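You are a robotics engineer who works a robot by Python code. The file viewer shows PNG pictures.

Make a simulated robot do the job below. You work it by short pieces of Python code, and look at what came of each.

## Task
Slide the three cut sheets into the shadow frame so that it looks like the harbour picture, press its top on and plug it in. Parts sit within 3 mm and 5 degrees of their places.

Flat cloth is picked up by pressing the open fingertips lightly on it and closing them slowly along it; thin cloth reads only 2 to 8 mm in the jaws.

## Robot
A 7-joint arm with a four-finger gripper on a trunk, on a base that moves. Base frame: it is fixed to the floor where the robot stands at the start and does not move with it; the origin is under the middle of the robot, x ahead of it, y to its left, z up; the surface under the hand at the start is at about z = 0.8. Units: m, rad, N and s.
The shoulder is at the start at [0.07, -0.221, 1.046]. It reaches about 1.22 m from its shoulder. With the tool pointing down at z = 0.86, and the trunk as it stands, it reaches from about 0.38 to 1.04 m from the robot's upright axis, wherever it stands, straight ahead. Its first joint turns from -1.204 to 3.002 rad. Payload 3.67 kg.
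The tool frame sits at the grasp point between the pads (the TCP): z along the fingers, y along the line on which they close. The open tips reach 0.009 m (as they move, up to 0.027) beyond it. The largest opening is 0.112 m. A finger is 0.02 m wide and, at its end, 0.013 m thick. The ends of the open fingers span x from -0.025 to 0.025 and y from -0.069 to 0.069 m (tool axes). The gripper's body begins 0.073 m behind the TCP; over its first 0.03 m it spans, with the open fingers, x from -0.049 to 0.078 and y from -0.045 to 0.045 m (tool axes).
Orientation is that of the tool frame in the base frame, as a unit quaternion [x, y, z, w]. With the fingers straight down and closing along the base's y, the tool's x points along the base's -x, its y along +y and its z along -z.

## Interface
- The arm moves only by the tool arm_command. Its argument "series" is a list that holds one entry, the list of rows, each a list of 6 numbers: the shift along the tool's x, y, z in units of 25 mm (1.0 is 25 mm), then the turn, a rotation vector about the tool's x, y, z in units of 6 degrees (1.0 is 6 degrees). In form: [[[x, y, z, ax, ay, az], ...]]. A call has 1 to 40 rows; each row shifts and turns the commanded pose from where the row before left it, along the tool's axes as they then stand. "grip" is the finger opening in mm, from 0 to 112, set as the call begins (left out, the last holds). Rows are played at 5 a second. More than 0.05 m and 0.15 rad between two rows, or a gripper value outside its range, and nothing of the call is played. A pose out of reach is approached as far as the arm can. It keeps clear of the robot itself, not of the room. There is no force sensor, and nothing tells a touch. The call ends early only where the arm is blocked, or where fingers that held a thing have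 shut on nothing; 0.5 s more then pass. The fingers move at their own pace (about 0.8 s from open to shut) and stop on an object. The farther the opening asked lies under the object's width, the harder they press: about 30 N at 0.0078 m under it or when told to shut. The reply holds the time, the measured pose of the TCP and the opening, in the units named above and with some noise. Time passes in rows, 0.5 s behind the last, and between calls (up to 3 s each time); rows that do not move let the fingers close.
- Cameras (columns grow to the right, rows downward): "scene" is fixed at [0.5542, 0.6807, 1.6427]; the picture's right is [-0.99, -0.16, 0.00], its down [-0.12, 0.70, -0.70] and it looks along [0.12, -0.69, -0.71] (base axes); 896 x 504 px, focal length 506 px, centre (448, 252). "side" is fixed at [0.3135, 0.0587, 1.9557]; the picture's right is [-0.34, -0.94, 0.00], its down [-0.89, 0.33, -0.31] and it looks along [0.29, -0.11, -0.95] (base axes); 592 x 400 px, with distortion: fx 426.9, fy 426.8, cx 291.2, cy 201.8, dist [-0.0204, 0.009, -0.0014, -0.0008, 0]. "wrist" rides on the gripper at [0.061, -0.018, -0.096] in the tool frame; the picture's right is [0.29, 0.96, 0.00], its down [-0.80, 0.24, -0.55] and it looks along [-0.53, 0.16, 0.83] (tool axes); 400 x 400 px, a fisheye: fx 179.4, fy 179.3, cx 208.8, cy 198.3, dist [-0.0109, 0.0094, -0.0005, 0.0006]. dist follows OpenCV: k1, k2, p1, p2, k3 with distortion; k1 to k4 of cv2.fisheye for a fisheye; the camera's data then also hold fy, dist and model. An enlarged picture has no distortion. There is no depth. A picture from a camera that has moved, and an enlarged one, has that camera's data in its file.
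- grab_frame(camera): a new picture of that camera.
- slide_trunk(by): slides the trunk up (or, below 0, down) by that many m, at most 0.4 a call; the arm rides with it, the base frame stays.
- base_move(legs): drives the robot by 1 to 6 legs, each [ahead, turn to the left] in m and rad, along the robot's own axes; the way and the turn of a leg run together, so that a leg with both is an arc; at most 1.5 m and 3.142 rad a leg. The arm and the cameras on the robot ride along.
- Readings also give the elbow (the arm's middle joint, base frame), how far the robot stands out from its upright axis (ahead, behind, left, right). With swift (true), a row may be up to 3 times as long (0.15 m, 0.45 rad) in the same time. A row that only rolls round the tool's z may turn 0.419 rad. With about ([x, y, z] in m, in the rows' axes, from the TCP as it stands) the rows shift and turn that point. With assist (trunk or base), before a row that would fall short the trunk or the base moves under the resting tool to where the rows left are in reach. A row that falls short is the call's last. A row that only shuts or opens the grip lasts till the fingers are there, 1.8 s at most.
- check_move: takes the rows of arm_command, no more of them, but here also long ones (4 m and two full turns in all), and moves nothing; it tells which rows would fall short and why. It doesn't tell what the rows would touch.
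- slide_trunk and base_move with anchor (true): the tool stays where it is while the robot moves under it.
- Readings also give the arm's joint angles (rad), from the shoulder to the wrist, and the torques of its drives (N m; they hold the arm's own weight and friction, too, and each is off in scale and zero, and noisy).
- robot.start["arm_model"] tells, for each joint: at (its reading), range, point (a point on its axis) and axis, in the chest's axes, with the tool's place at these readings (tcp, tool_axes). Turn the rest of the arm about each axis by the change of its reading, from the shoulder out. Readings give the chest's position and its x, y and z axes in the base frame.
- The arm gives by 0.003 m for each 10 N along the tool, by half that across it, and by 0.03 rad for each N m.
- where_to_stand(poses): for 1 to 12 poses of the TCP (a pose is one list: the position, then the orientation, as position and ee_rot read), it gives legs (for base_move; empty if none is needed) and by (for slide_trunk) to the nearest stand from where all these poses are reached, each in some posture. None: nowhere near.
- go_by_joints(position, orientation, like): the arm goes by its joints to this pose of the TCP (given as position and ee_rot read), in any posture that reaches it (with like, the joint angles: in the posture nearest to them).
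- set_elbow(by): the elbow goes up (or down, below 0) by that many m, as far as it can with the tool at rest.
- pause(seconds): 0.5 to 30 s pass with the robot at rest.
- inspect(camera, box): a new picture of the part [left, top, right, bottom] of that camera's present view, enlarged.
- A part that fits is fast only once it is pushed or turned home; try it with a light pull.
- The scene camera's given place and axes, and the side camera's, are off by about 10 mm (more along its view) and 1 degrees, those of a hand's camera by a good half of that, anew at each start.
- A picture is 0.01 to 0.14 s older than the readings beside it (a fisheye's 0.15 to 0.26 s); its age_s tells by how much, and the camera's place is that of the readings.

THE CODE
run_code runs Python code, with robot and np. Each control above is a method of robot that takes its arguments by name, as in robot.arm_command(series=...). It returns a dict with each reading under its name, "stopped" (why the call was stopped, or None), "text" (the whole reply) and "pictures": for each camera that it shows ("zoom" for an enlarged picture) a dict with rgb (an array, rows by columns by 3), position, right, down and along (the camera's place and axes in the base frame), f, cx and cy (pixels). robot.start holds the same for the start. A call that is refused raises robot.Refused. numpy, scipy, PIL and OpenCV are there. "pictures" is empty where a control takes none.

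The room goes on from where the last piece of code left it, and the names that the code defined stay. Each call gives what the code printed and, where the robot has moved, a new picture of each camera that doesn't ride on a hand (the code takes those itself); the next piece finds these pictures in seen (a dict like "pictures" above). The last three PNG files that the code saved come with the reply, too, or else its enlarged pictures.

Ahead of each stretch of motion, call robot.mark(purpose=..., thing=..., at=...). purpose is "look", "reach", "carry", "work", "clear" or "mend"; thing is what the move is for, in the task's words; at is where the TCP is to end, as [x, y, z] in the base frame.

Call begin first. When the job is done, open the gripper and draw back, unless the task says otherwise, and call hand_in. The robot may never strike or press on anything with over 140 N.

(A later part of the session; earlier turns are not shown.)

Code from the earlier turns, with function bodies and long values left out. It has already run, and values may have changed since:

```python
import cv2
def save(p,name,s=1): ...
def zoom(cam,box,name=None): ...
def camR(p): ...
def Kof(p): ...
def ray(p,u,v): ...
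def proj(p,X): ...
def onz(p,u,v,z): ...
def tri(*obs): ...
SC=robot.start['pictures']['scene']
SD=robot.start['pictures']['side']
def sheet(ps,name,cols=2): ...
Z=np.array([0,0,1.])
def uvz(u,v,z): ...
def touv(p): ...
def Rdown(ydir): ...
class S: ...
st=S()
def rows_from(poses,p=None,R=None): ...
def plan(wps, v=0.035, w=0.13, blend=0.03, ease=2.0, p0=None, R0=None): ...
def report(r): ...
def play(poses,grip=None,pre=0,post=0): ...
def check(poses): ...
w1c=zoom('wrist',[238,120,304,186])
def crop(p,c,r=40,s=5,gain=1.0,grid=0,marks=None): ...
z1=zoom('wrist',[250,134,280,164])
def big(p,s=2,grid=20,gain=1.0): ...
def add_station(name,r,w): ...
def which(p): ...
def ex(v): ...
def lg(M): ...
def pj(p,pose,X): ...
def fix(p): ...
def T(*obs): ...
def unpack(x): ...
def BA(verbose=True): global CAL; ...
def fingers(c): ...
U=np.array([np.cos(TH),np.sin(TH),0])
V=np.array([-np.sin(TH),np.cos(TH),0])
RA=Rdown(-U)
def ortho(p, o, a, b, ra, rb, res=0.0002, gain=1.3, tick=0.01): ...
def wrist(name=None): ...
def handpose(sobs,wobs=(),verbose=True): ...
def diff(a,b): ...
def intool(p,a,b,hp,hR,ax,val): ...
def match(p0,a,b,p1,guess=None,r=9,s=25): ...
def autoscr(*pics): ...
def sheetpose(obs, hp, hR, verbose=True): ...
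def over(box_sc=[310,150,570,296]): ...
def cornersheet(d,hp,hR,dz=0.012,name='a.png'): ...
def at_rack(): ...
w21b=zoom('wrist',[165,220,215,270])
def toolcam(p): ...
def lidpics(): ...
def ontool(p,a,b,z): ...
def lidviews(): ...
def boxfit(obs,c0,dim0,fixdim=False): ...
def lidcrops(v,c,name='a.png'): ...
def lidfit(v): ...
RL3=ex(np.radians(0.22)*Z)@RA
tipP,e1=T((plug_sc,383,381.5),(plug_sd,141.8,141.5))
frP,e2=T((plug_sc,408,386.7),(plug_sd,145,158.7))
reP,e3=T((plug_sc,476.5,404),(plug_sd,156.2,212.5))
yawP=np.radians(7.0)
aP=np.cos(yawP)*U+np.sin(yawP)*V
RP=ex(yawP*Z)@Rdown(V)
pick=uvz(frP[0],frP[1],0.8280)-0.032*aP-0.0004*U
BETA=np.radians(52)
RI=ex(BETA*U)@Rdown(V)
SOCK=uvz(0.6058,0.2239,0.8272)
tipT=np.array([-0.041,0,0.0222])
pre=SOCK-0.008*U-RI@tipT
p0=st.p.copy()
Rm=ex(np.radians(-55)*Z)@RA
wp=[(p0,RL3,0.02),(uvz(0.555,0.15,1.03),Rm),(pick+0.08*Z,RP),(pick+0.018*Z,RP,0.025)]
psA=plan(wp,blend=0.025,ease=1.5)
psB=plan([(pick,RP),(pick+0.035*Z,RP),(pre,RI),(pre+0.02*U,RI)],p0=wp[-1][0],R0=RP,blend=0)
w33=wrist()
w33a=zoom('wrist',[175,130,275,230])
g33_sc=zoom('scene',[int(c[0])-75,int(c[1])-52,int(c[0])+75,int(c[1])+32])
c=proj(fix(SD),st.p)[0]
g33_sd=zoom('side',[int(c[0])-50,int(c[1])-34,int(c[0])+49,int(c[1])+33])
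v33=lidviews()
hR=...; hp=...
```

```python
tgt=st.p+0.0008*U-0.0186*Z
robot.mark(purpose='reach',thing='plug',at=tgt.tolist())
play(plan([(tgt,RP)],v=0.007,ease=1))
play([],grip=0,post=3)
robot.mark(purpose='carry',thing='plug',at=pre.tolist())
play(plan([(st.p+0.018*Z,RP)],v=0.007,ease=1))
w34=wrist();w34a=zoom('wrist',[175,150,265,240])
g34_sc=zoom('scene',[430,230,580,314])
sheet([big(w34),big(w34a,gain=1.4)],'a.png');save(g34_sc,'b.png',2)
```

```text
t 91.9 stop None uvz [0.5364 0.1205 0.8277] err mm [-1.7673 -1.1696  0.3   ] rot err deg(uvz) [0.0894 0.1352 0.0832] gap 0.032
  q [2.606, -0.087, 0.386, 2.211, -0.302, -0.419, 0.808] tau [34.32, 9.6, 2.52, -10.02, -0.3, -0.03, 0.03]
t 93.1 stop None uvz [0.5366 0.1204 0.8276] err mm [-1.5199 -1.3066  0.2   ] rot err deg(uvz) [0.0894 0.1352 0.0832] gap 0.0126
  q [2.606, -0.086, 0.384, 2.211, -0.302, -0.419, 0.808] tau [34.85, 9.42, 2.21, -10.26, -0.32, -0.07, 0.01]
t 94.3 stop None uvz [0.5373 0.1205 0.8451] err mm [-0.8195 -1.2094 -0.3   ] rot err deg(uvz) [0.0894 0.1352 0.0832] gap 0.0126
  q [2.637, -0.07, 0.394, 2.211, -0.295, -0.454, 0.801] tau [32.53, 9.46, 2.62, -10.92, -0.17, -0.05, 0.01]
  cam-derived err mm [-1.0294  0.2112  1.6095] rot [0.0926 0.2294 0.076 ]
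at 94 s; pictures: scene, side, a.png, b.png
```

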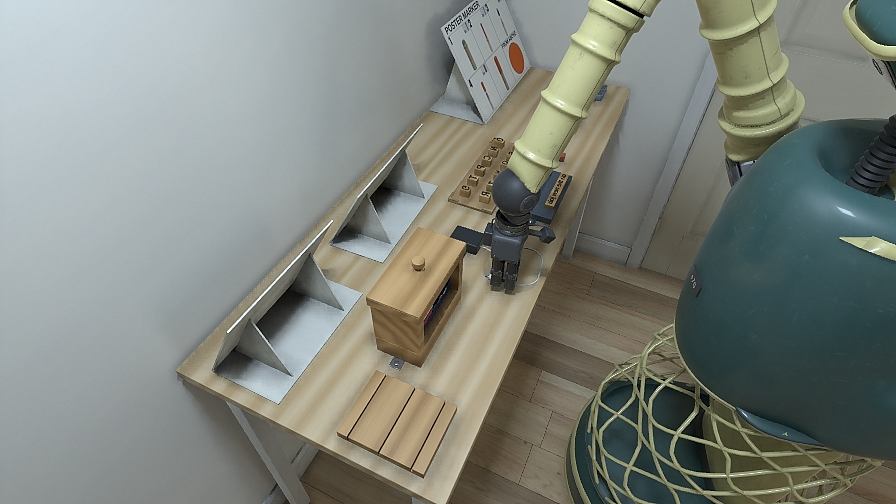

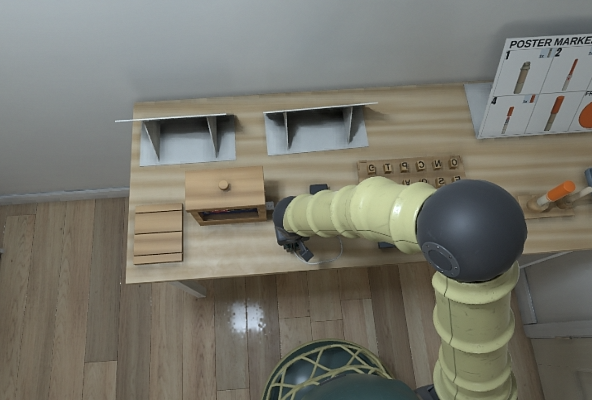

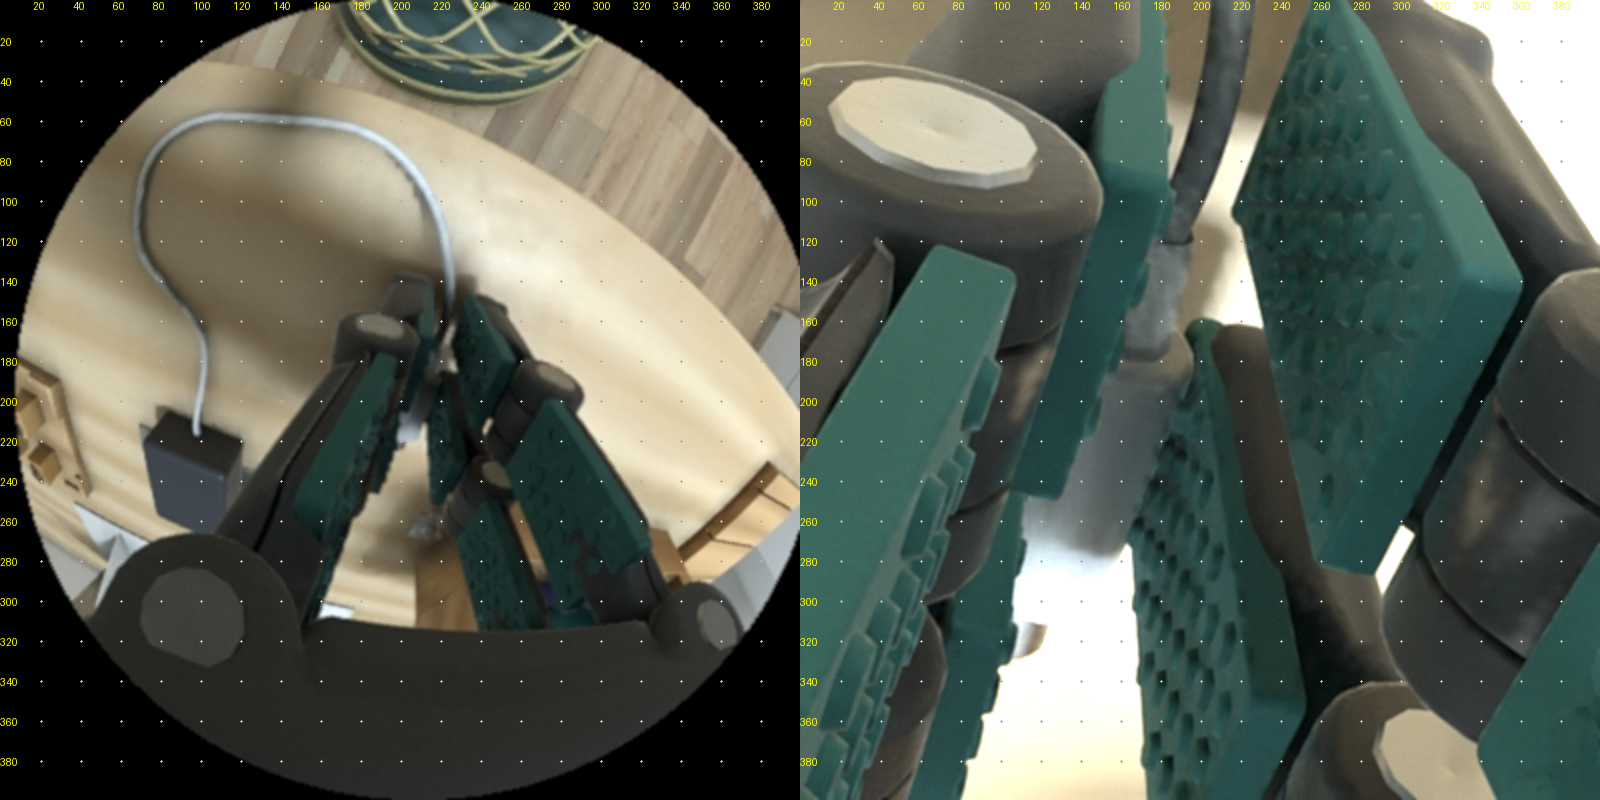

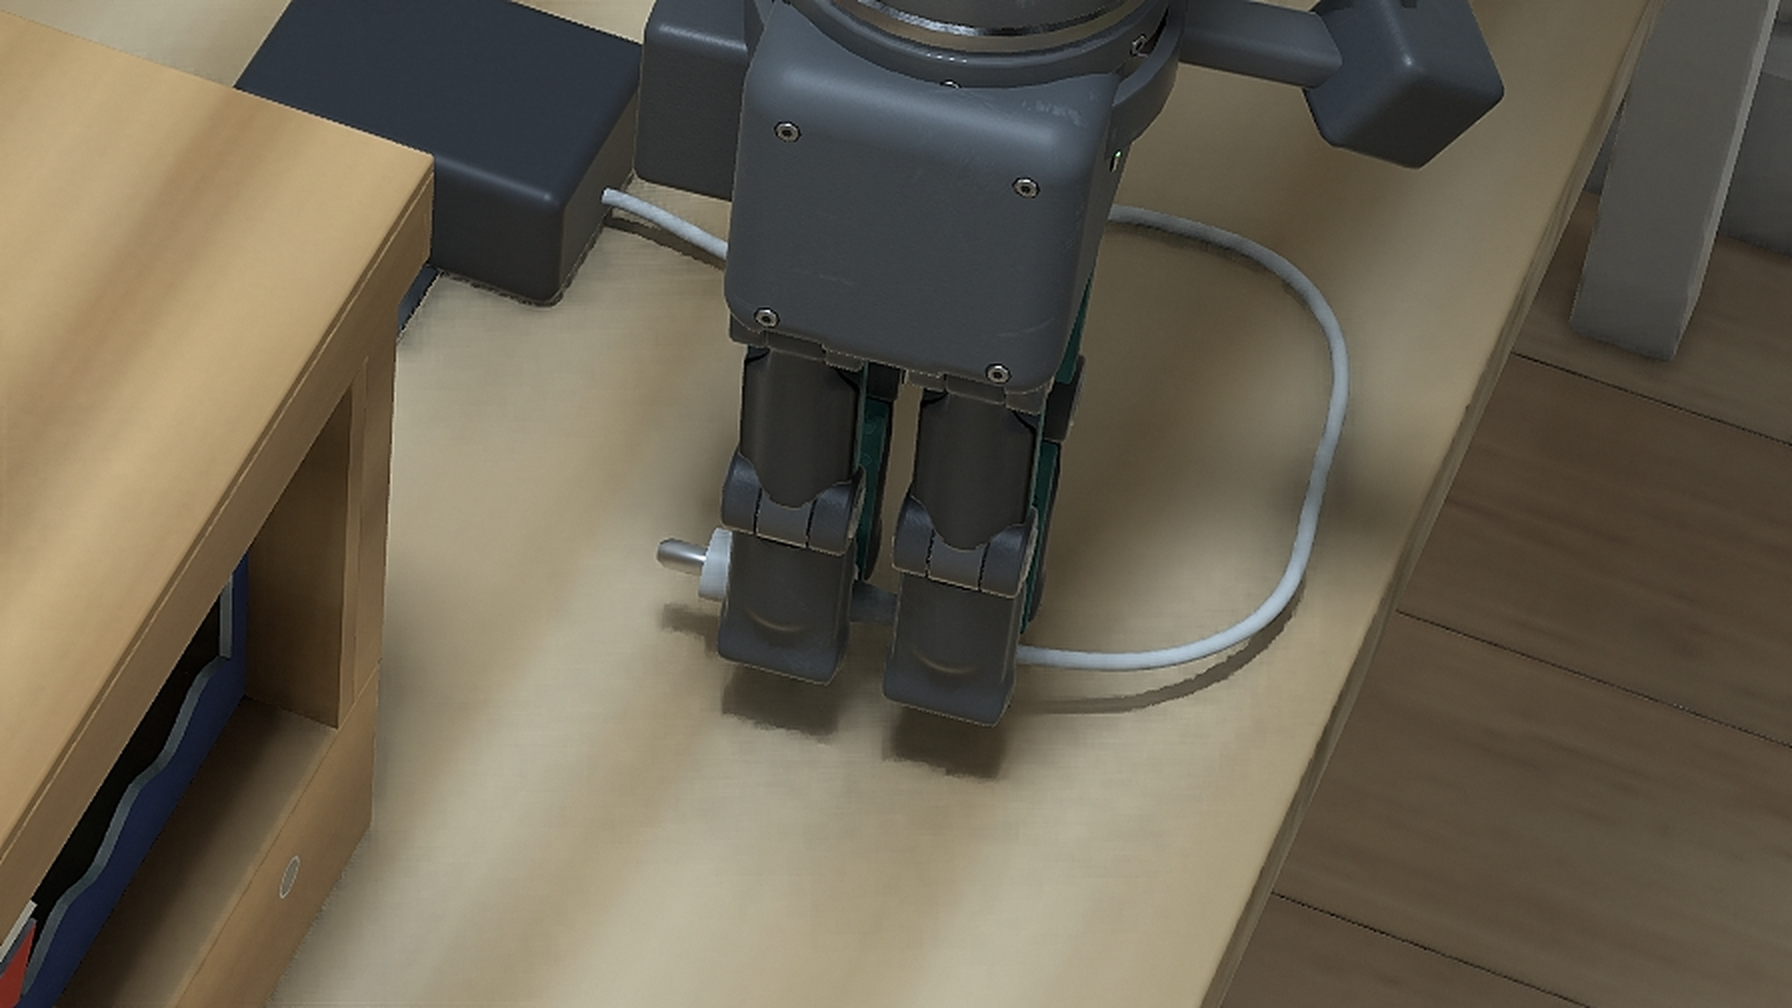

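```python
hp,hR=handpose([(g34_sc,-1,1,393.5,65.7),(g34_sc,1,1,512.5,93.5),(g34_sc,-1,0,383,158.7),(g34_sc,1,0,498.5,186.7)])
t_=intool(g34_sc,328.5,274.5,hp,hR,1,0);f_=intool(g34_sc,353,281.5,hp,hR,1,0);print(t_,f_)
tipT=np.array([-0.0413,0,0.0220])
pre=SOCK-0.007*U-RI@tipT
def boxpts(lo,hi,n=7): return np.array(np.meshgrid(*[np.linspace(a,b,n) for a,b in zip(lo,hi)])).reshape(3,-1).T
HAND=np.vstack([boxpts([-.027,-.02,-.01],[.027,.02,.027]),boxpts([-.027,-.038,-.075],[.027,.038,-.012]),boxpts([-.049,-.045,-.14],[.078,.045,-.073]),boxpts([-.05,-.05,-.27],[.05,.05,-.14])])
def clearance(poses):
    out=[]
    for p,R in poses:
        X=touv(p+HAND@R.T);dd=[]
        for lo,hi in(([.606,.186,.8],[.701,.371,.95]),([.602,.182,.941],[.705,.376,.965]),([.625,.005,.8],[.69,.06,.835])):
            dd.append(np.linalg.norm(np.maximum(0,np.maximum(np.array(lo)-X,X-np.array(hi))),axis=1).min())
        out.append(dd+[X[:,2].min()-.8])
    return np.array(out)
midp=uvz(0.545,0.175,0.848);Rmid=RP@ex(0.8*lg(RP.T@RI))
ps=plan([(midp,Rmid),(pre,RI,0.012)],v=0.02,w=0.11,blend=0.015,ease=2)
cl=clearance(ps);print(cl*1000);check(ps)
assert cl.min()>0.005
robot.mark(purpose='carry',thing='plug',at=pre.tolist())
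play(ps)
w35=wrist()
def plugviews(): return dict(a=zoom('scene',[395,258,545,342]),s=zoom('side',[215,190,314,257]),za=zoom('scene',[440,294,476,314]),zs=zoom('side',[238,214,268,234]),w=zoom('wrist',[175,195,225,245]))
p35=plugviews();sheet([p35['a'],p35['s'],p35['za'],p35['zs'],w35,p35['w']],'a.png')
```

```text
hand [0.5371 0.1212 0.846 ] off mm [-1.0692 -0.473   0.6212] deg [0.0943 0.169  0.0767] res [-0.2  0.1 -0.1 -0.   0.3  0.2 -0.  -0.3]
[-0.0414  0.      0.0209] [-0.0323  0.      0.0214]
[[27.7324 22.6281 66.0122 17.7919]
 [26.8526 22.4847 66.9531 16.6887]
 [25.9106 21.8126 69.1739 15.3284]
 [25.4506 22.1408 72.4103 14.3382]
 [25.4703 21.5557 72.5199 13.733 ]
 [25.9177 21.6332 67.2313 13.5237]
 [25.2903 21.2065 62.7169 13.4424]
 [24.5906 21.4971 58.8202 13.0322]
 [20.4851 19.4978 58.0146 11.9813]
 [14.9119 18.8125 56.0648 10.1857]
 [11.0333 19.3482 54.2076  8.9552]
 [ 9.2563 19.1301 53.3679  8.3615]]
12 every row is in reach
t 97.1 stop None uvz [0.5564 0.2046 0.8409] err mm [-1.0654 -1.9538  0.1554] rot err deg(uvz) [ 0.1225 -0.1917  0.1992] gap 0.0126
  q [2.204, 0.559, 0.665, 2.274, -0.386, 0.115, 0.593] tau [39.4, -5.77, 13.3, -4.51, -0.39, 0.77, 0.01]
  cam-derived err mm [ 0.6946 -1.3491 -1.1345] rot [ 0.0654 -0.0635  0.1292]
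at 97 s; pictures: scene, side, a.png
```

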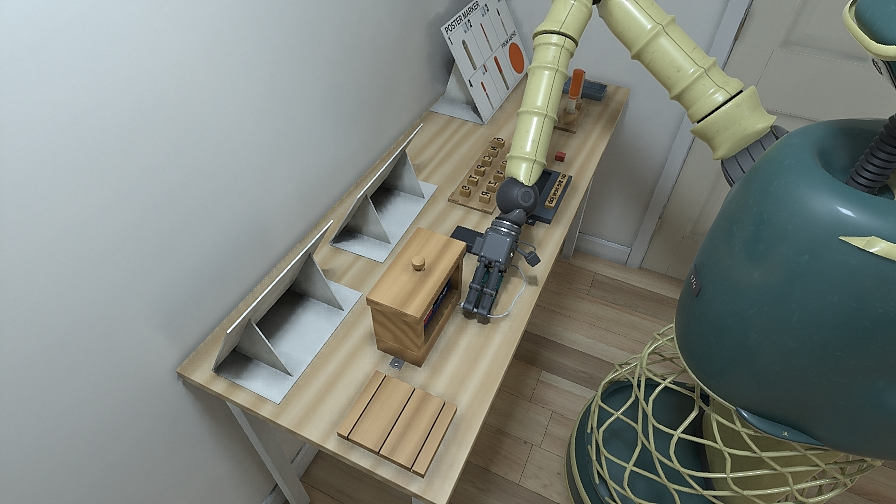

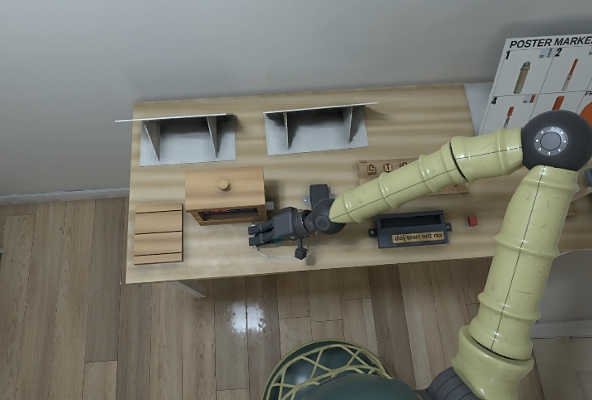

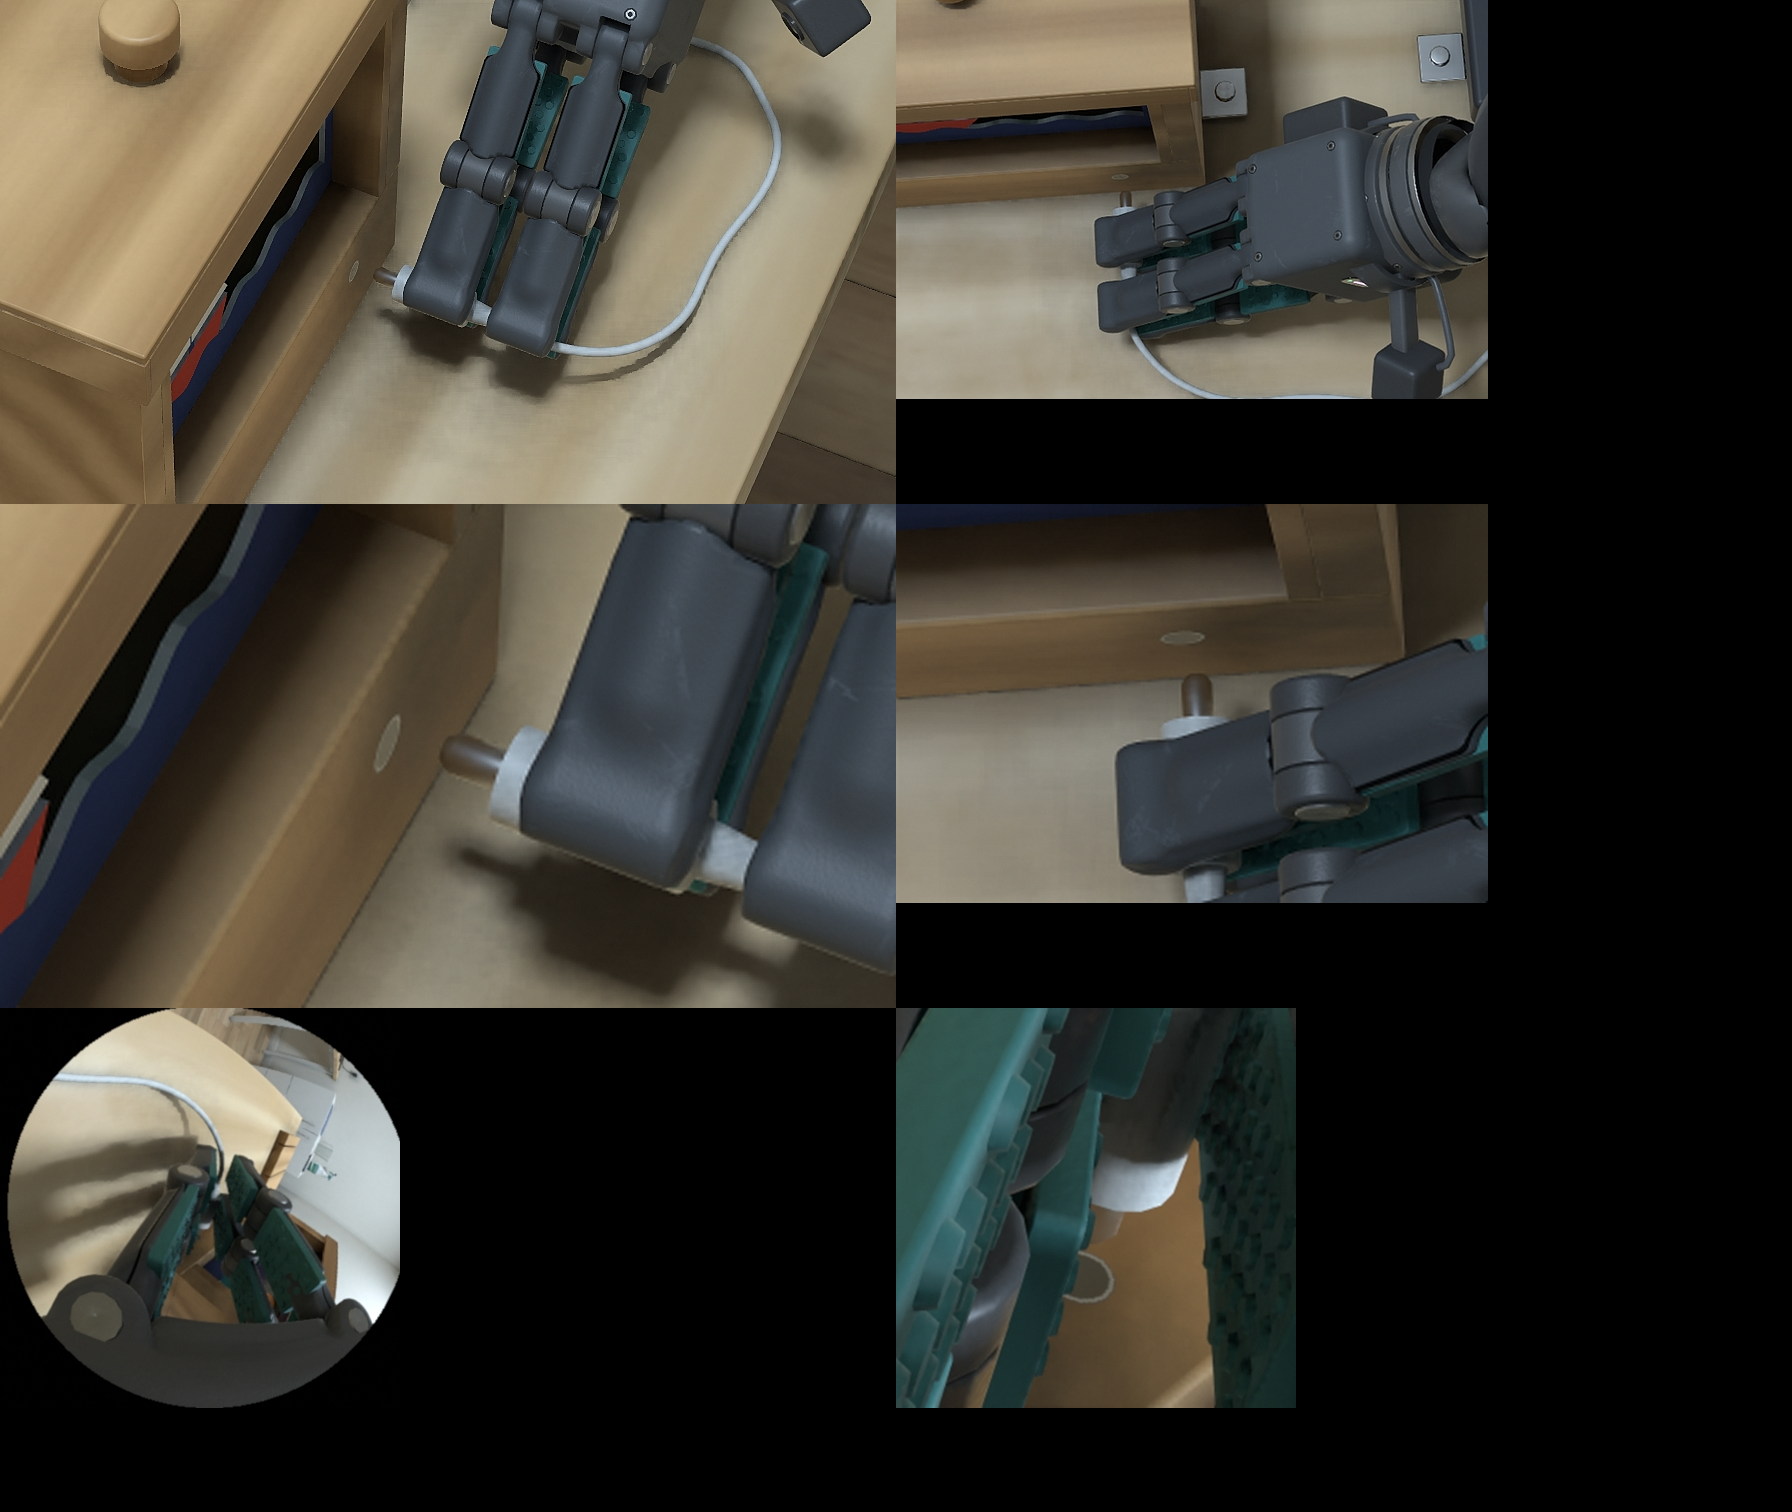

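```python
wz=zoom('wrist',[187,216,211,240])
def stretch(im):
    im=im.astype(float);lo,hi=np.percentile(im,1),np.percentile(im,99);return np.clip((im-lo)/(hi-lo)*255,0,255)
sheet([big(wz,gain=1.6),crop(p35['za'],(450,255),100,4,1.4,20),crop(p35['zs'],(295,180),100,4,1.4,20),crop(p35['za'],(680,330),100,4,1.4,20)],'a.png')
g=cv2.cvtColor(p35['w']['rgb'].astype(np.uint8),cv2.COLOR_RGB2GRAY);print(g[244:296:4,176:220:4])
print('stub',T((w21b,141,193),(z1,188,204)))
```

```text
[[ 49  55 112  98  86  85  87  85  86  85  86]
 [ 48  61  62  69  97 114  92  85  86  85  84]
 [ 50  55  64  63  62  64 101 110  85  85  85]
 [ 51  45  62  63  63  62  60  69 107  82  84]
 [ 47  45  63  63  62  62  61  61  78  99  84]
 [ 44  48  63  62  61  63  62  62  62 107  86]
 [ 47  52  62  63  62  61  62  60  60  85  95]
 [ 46  60  61  62  60  62  60  61  60  71 111]
 [ 47  62  61  61  60  61  60  60  62  80 106]
 [ 43  61  62  62  60  61  61  61  60  91  96]
 [ 58  61  60  60  59  60  59  60  79 107  76]
 [ 82  67  60  61  61  59  74  93 109  78  78]
 [ 76 101 107 106 106 107 106  84  72  75  78]]
stub (array([0.7055, 0.3393, 0.8234]), [0.0004, 0.0004])
at 97 s; pictures: a.png
```

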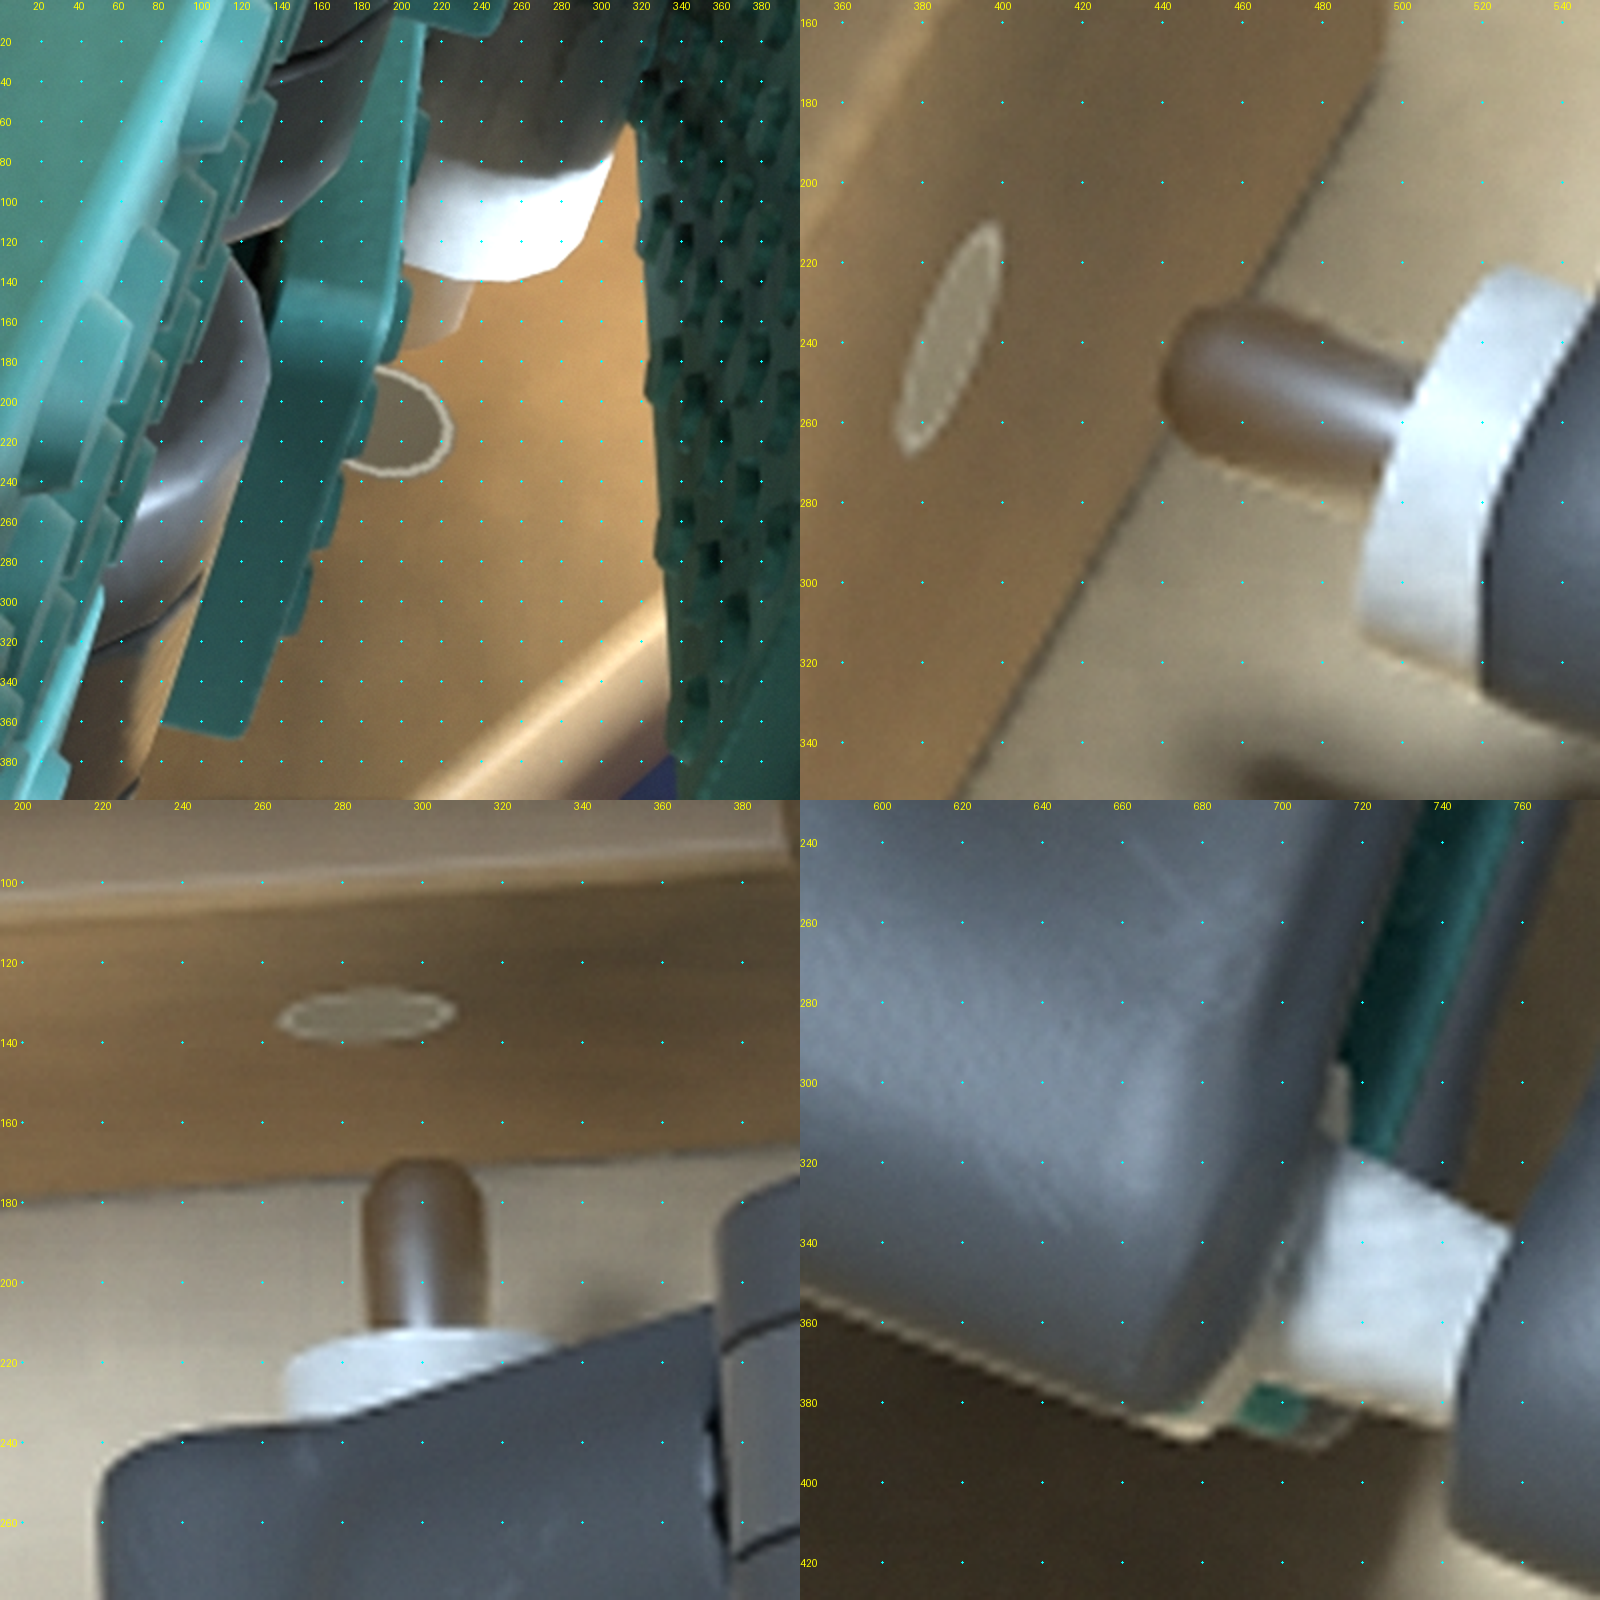

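```python
def gam(im,g=.45,hi=110): return np.clip((im.astype(float)/hi)**g*255,0,255)
sheet([gam(crop(z1,(188,204),35,8),1,95),gam(crop(w21b,(141,193),35,8),1,60),gam(crop(w1c,(142,201),20,14),1,95)],'a.png',3)
p=p35
so,_=T((p['za'],387,239),(p['zs'],286.3,133))
tp,e=T((p['za'],443,246.5),(p['zs'],299.5,171.5));fp,e2=T((p['za'],507,266),(p['zs'],302,221))
rp,e3=T((p['za'],708,346),(p['zs'],309,368))
print(so,(tp-so)*1000,(fp-so)*1000,(rp-so)*1000,e,e2,e3)
```

```text
[0.6056 0.2239 0.8273] [-7.0457 -1.9808 -0.0218] [-16.0878  -2.0373   0.7876] [-43.1573  -1.9751   0.2101] [0.0002, 0.0002] [0.0004, 0.0004] [0.0002, 0.0002]
at 97 s; pictures: a.png
```

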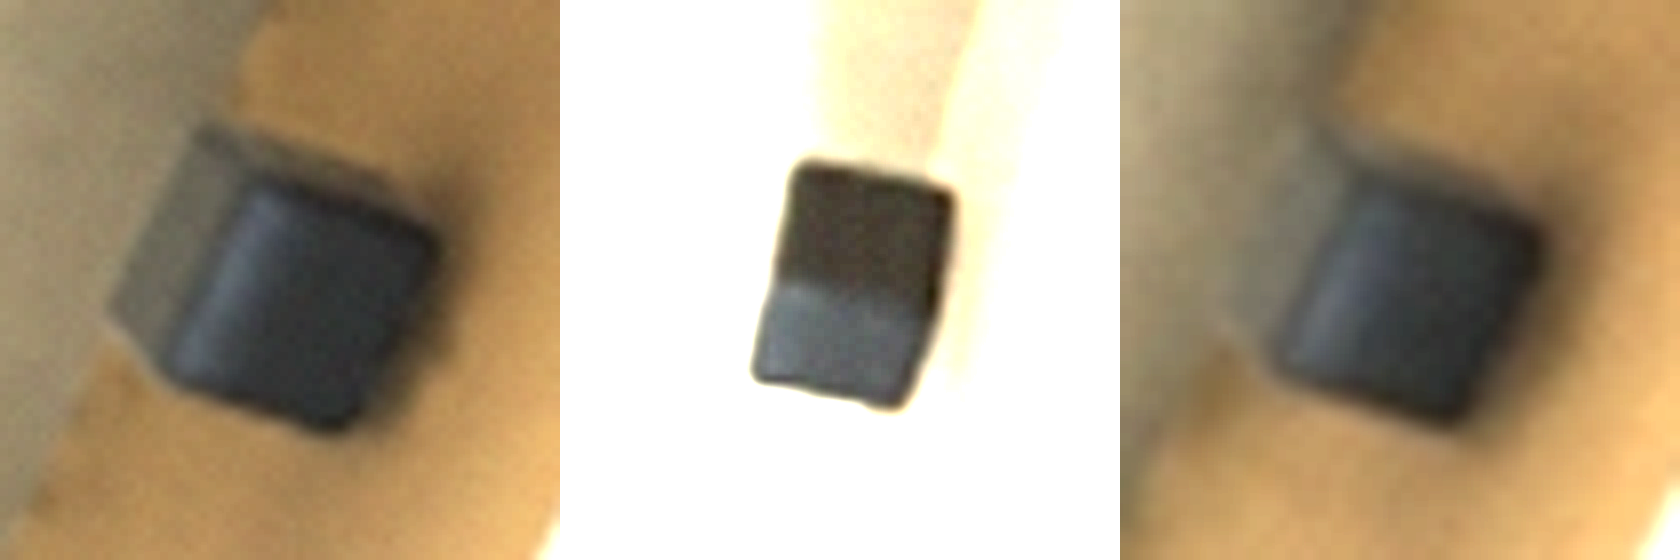

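```python
tgt=st.p+uvz(0.0048,0.0018,-0.0003)
robot.mark(purpose='carry',thing='plug',at=tgt.tolist())
play(plan([(tgt,RI)],v=0.003,ease=1))
def plugoff(p):
    # track the front finger's tip against its first view
    a=match(p35['za'],525,322,p['za'],r=22,s=140);b=match(p35['zs'],232,350,p['zs'],r=22,s=110)
    a2=match(p35['za'],500,305,p['za'],(a[0]-25,a[1]-17),r=14,s=25);b2=match(p35['zs'],309,380,p['zs'],(b[0]+77,b[1]+30),r=14,s=20)
    d=T((p['za'],*a[:2]),(p['zs'],*b[:2]))[0]-T((p35['za'],525,322),(p35['zs'],232,350))[0]
    print('finger moved',d*1000,'=> tip rel socket',d*1000+[-7.05,-2.0,0.3],'scores',a[2],b[2],'plug vs finger px',a2[0]-a[0]+25,a2[1]-a[1]+17,b2[0]-b[0]-77,b2[1]-b[1]-30)
p36=p=plugviews();plugoff(p)
sheet([crop(p['za'],(430,255),100,4,1.4,20),crop(p['zs'],(295,180),100,4,1.4,20),big(p['w'],gain=1.5)],'a.png')
```

```text
t 97.9 stop None uvz [0.5605 0.2056 0.8399] err mm [-1.7735 -2.7862 -0.5446] rot err deg(uvz) [ 0.0061 -0.1041  0.2421] gap 0.0126
  q [2.199, 0.559, 0.667, 2.264, -0.386, 0.106, 0.593] tau [38.75, -5.19, 13.84, -5.37, -0.38, 0.75, 0.02]
finger moved [ 3.8275  1.2516 -0.3359] => tip rel socket [-3.2225 -0.7484 -0.0359] scores 0.9897572 0.99093205 plug vs finger px 1.5990082323551178 1.048102904111147 0.5311899483203888 -0.325331449508667
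at 98 s; pictures: scene, side, a.png
```

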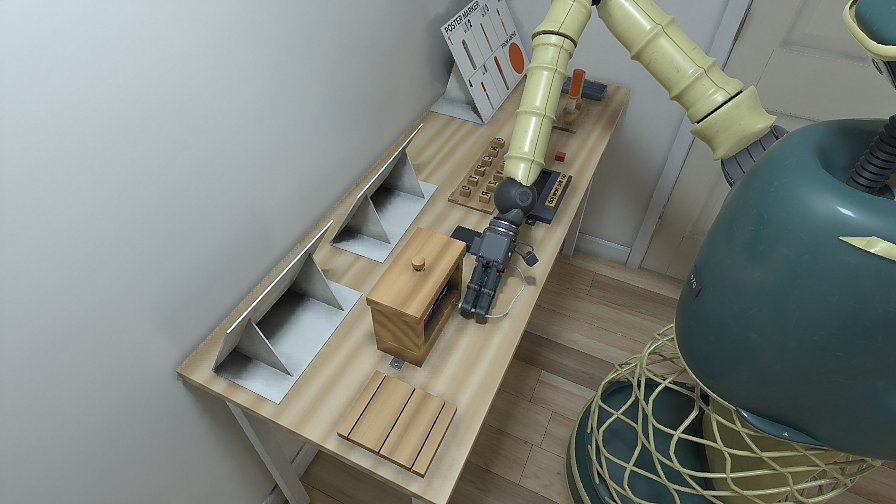

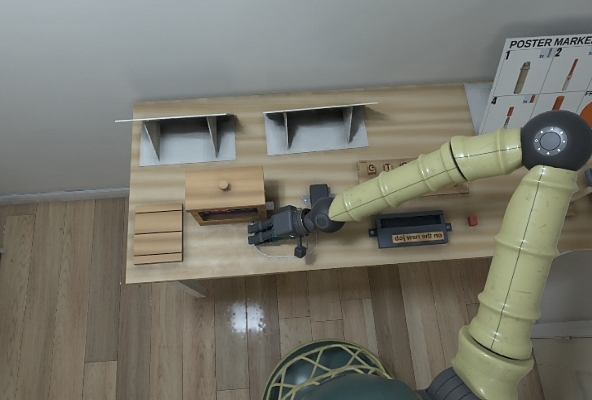

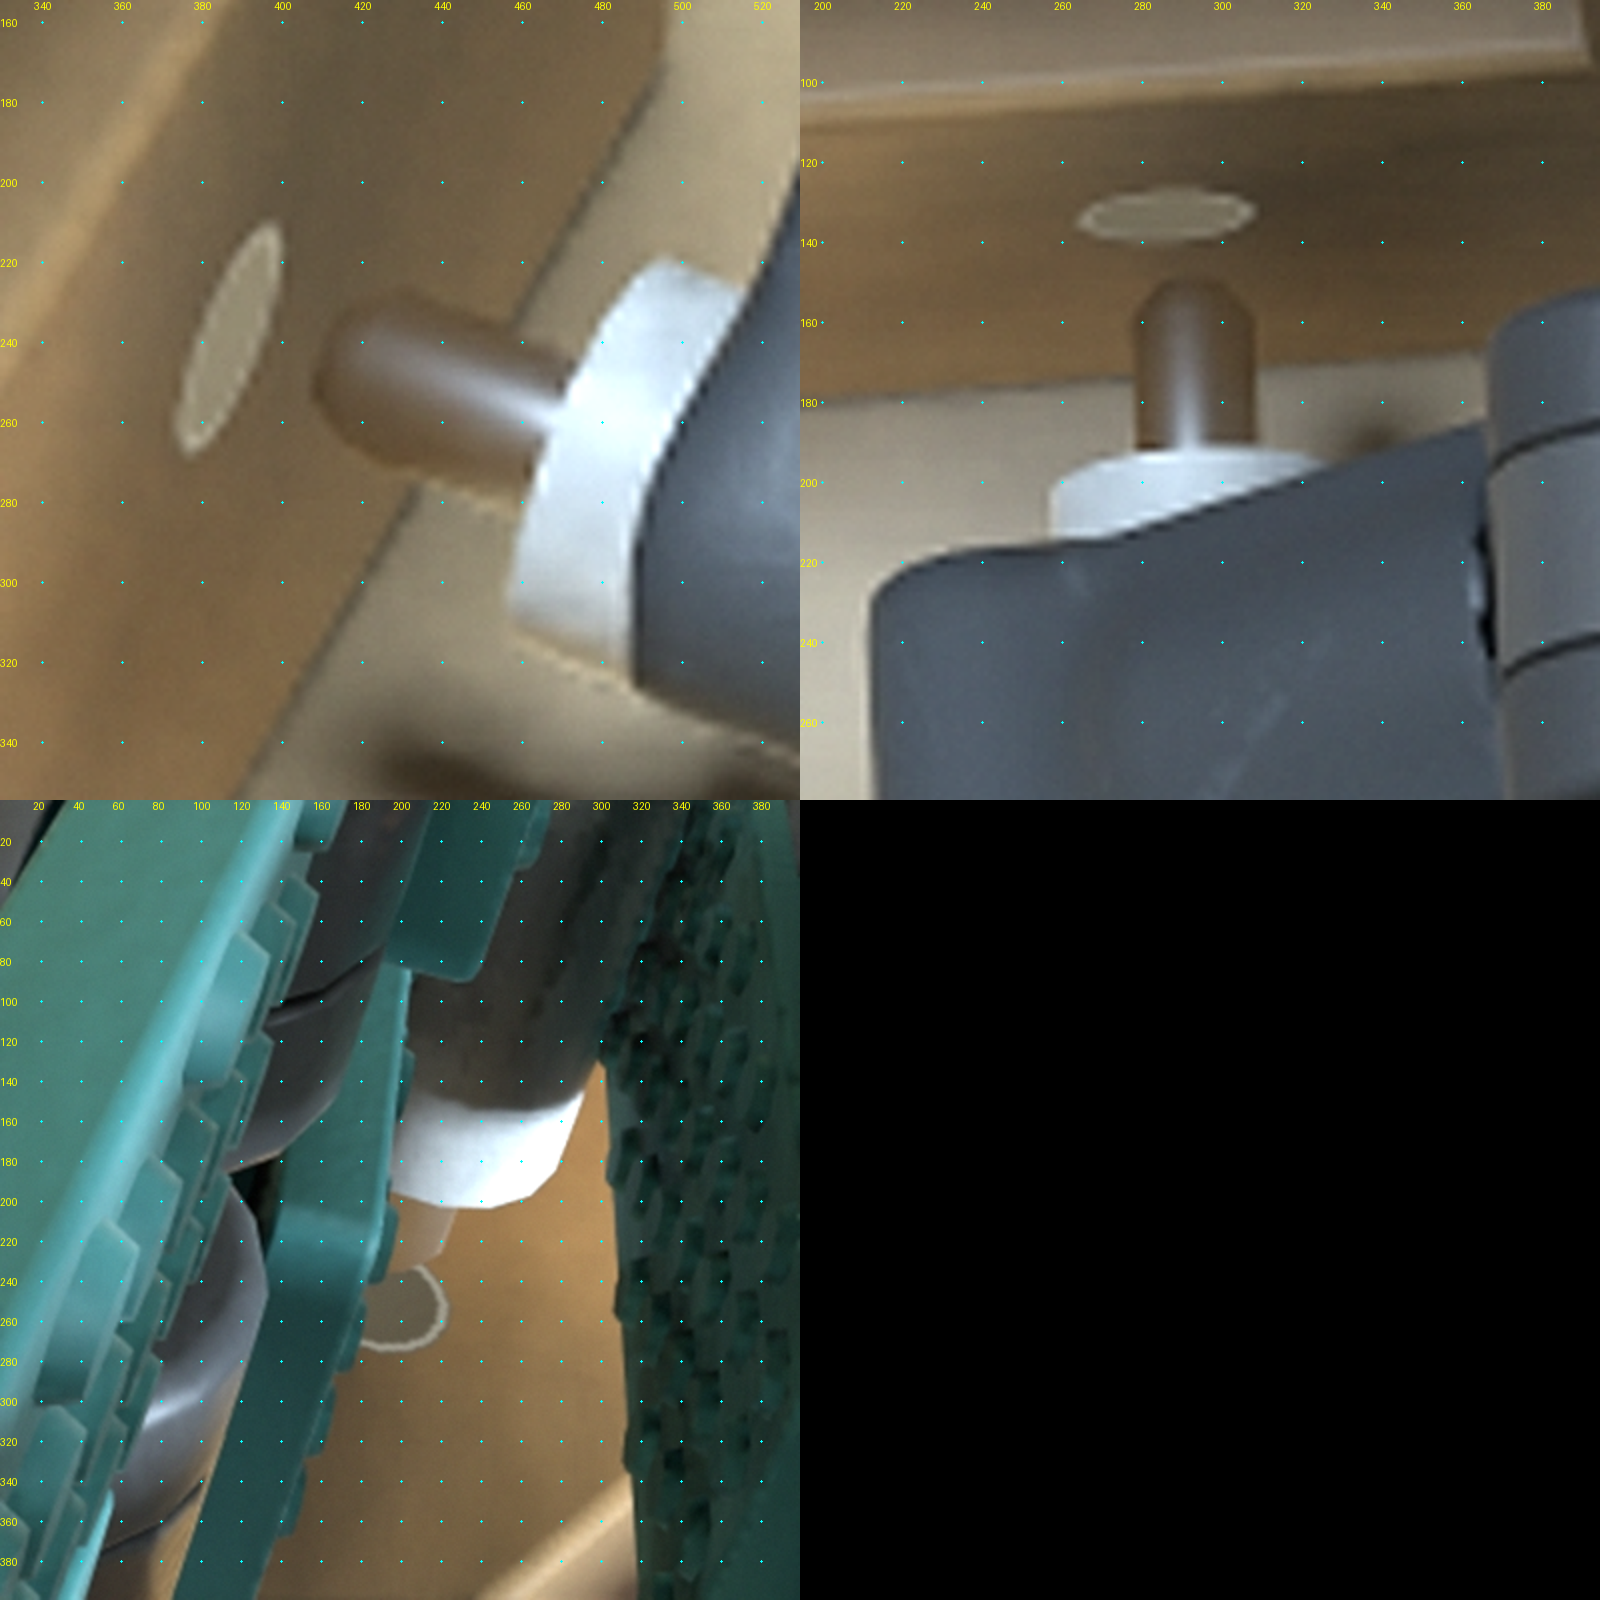

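```python
pA=st.p+uvz(0.002,0.0007,0);tgt=pA+0.0045*U
robot.mark(purpose='work',thing='plug',at=tgt.tolist())
play([(pA,RI),(pA+0.0025*U,RI),(tgt,RI)])
p37=p=plugviews();plugoff(p)
sheet([crop(p['za'],(430,255),100,4,1.4,20),crop(p['zs'],(295,180),100,4,1.4,20)],'a.png')
```

```text
t 98.8 stop None uvz [0.566  0.2061 0.8413] err mm [-2.8073 -2.9562  0.8554] rot err deg(uvz) [-0.0012 -0.0519  0.3939] gap 0.0126
  q [2.192, 0.564, 0.674, 2.251, -0.389, 0.091, 0.59] tau [39.76, -4.2, 12.7, -7.09, -0.36, 1.15, 0.01]
finger moved [ 9.0715  2.0696 -0.3267] => tip rel socket [ 2.0215  0.0696 -0.0267] scores 0.92528427 0.9935379 plug vs finger px 2.8344108313322067 2.343145936727524 0.5428731441497803 -1.2370229959487915
at 99 s; pictures: scene, side, a.png
```

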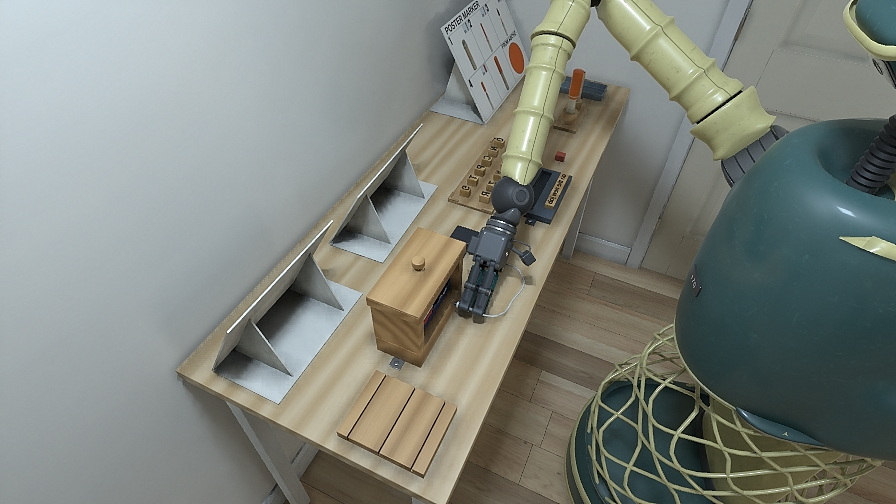

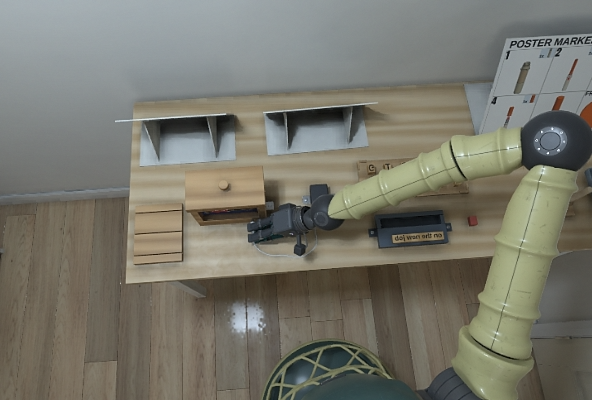

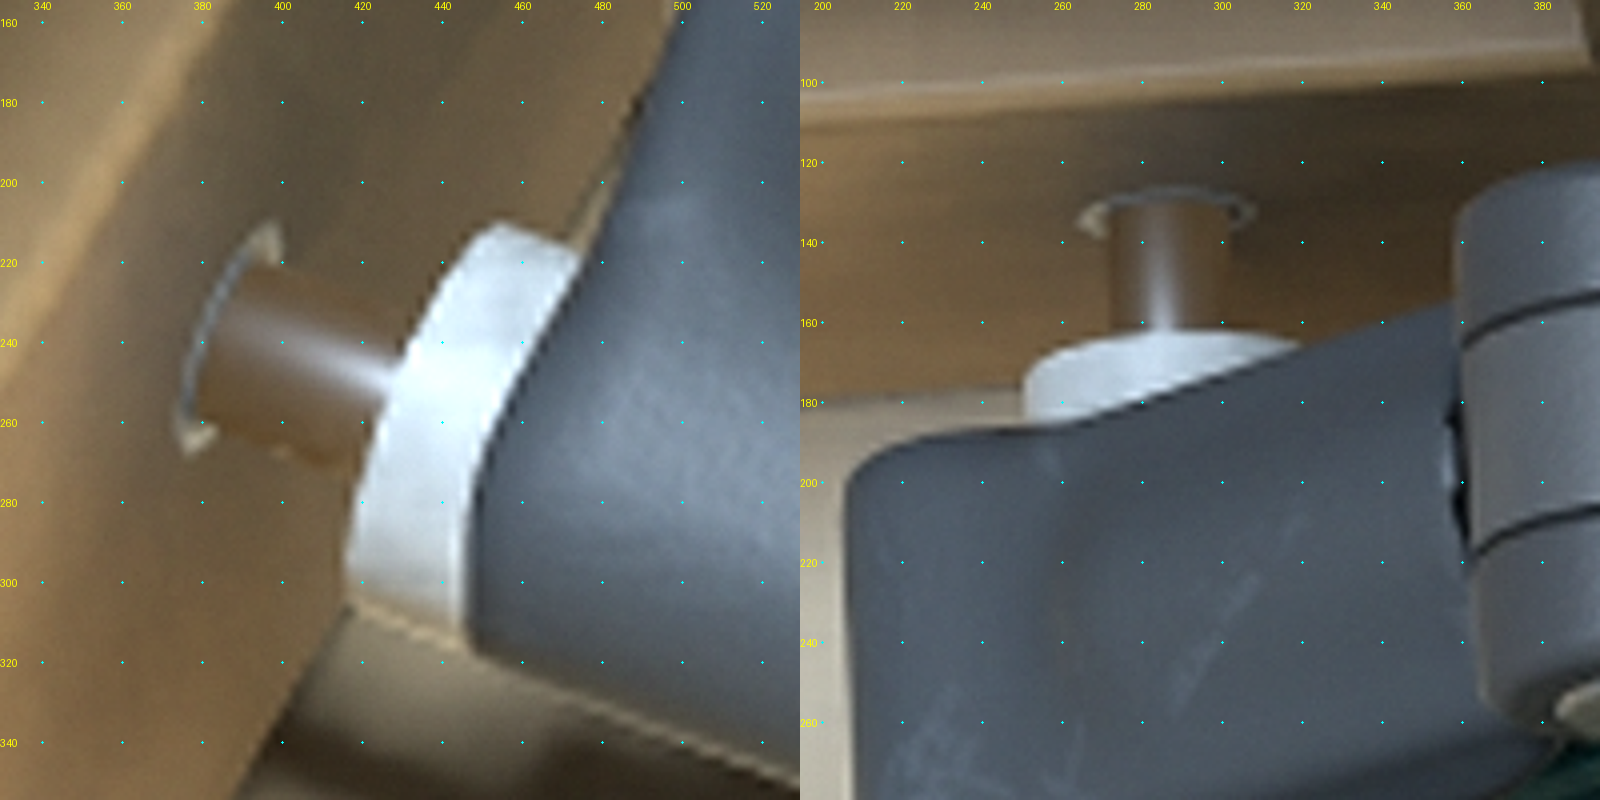

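```python
tgt=st.p+0.009*U
robot.mark(purpose='work',thing='plug',at=tgt.tolist())
play(plan([(tgt,RI)],v=0.0025,ease=1))
p38=p=plugviews();plugoff(p)
sheet([crop(p['za'],(430,255),100,4,1.4,20),crop(p['zs'],(295,180),100,4,1.4,20)],'a.png');sheet([p['a'],p['s']],'b.png')
```

```text
t 100.2 stop None uvz [0.5728 0.2073 0.8412] err mm [-4.9823 -1.7236  0.7554] rot err deg(uvz) [-0.0082 -0.0021  0.2919] gap 0.0126
  q [2.185, 0.572, 0.679, 2.234, -0.391, 0.068, 0.588] tau [40.28, -3.0, 12.85, -11.38, -0.3, 2.04, -0.02]
finger moved [ 18.4822   3.021  -14.1189] => tip rel socket [ 11.4322   1.021  -13.8189] scores 0.82057846 0.994547 plug vs finger px 24.337872326374054 -21.679144084453583 0.9322420209646225 -1.9486803822219372
at 100 s; pictures: scene, side, a.png, b.png
```

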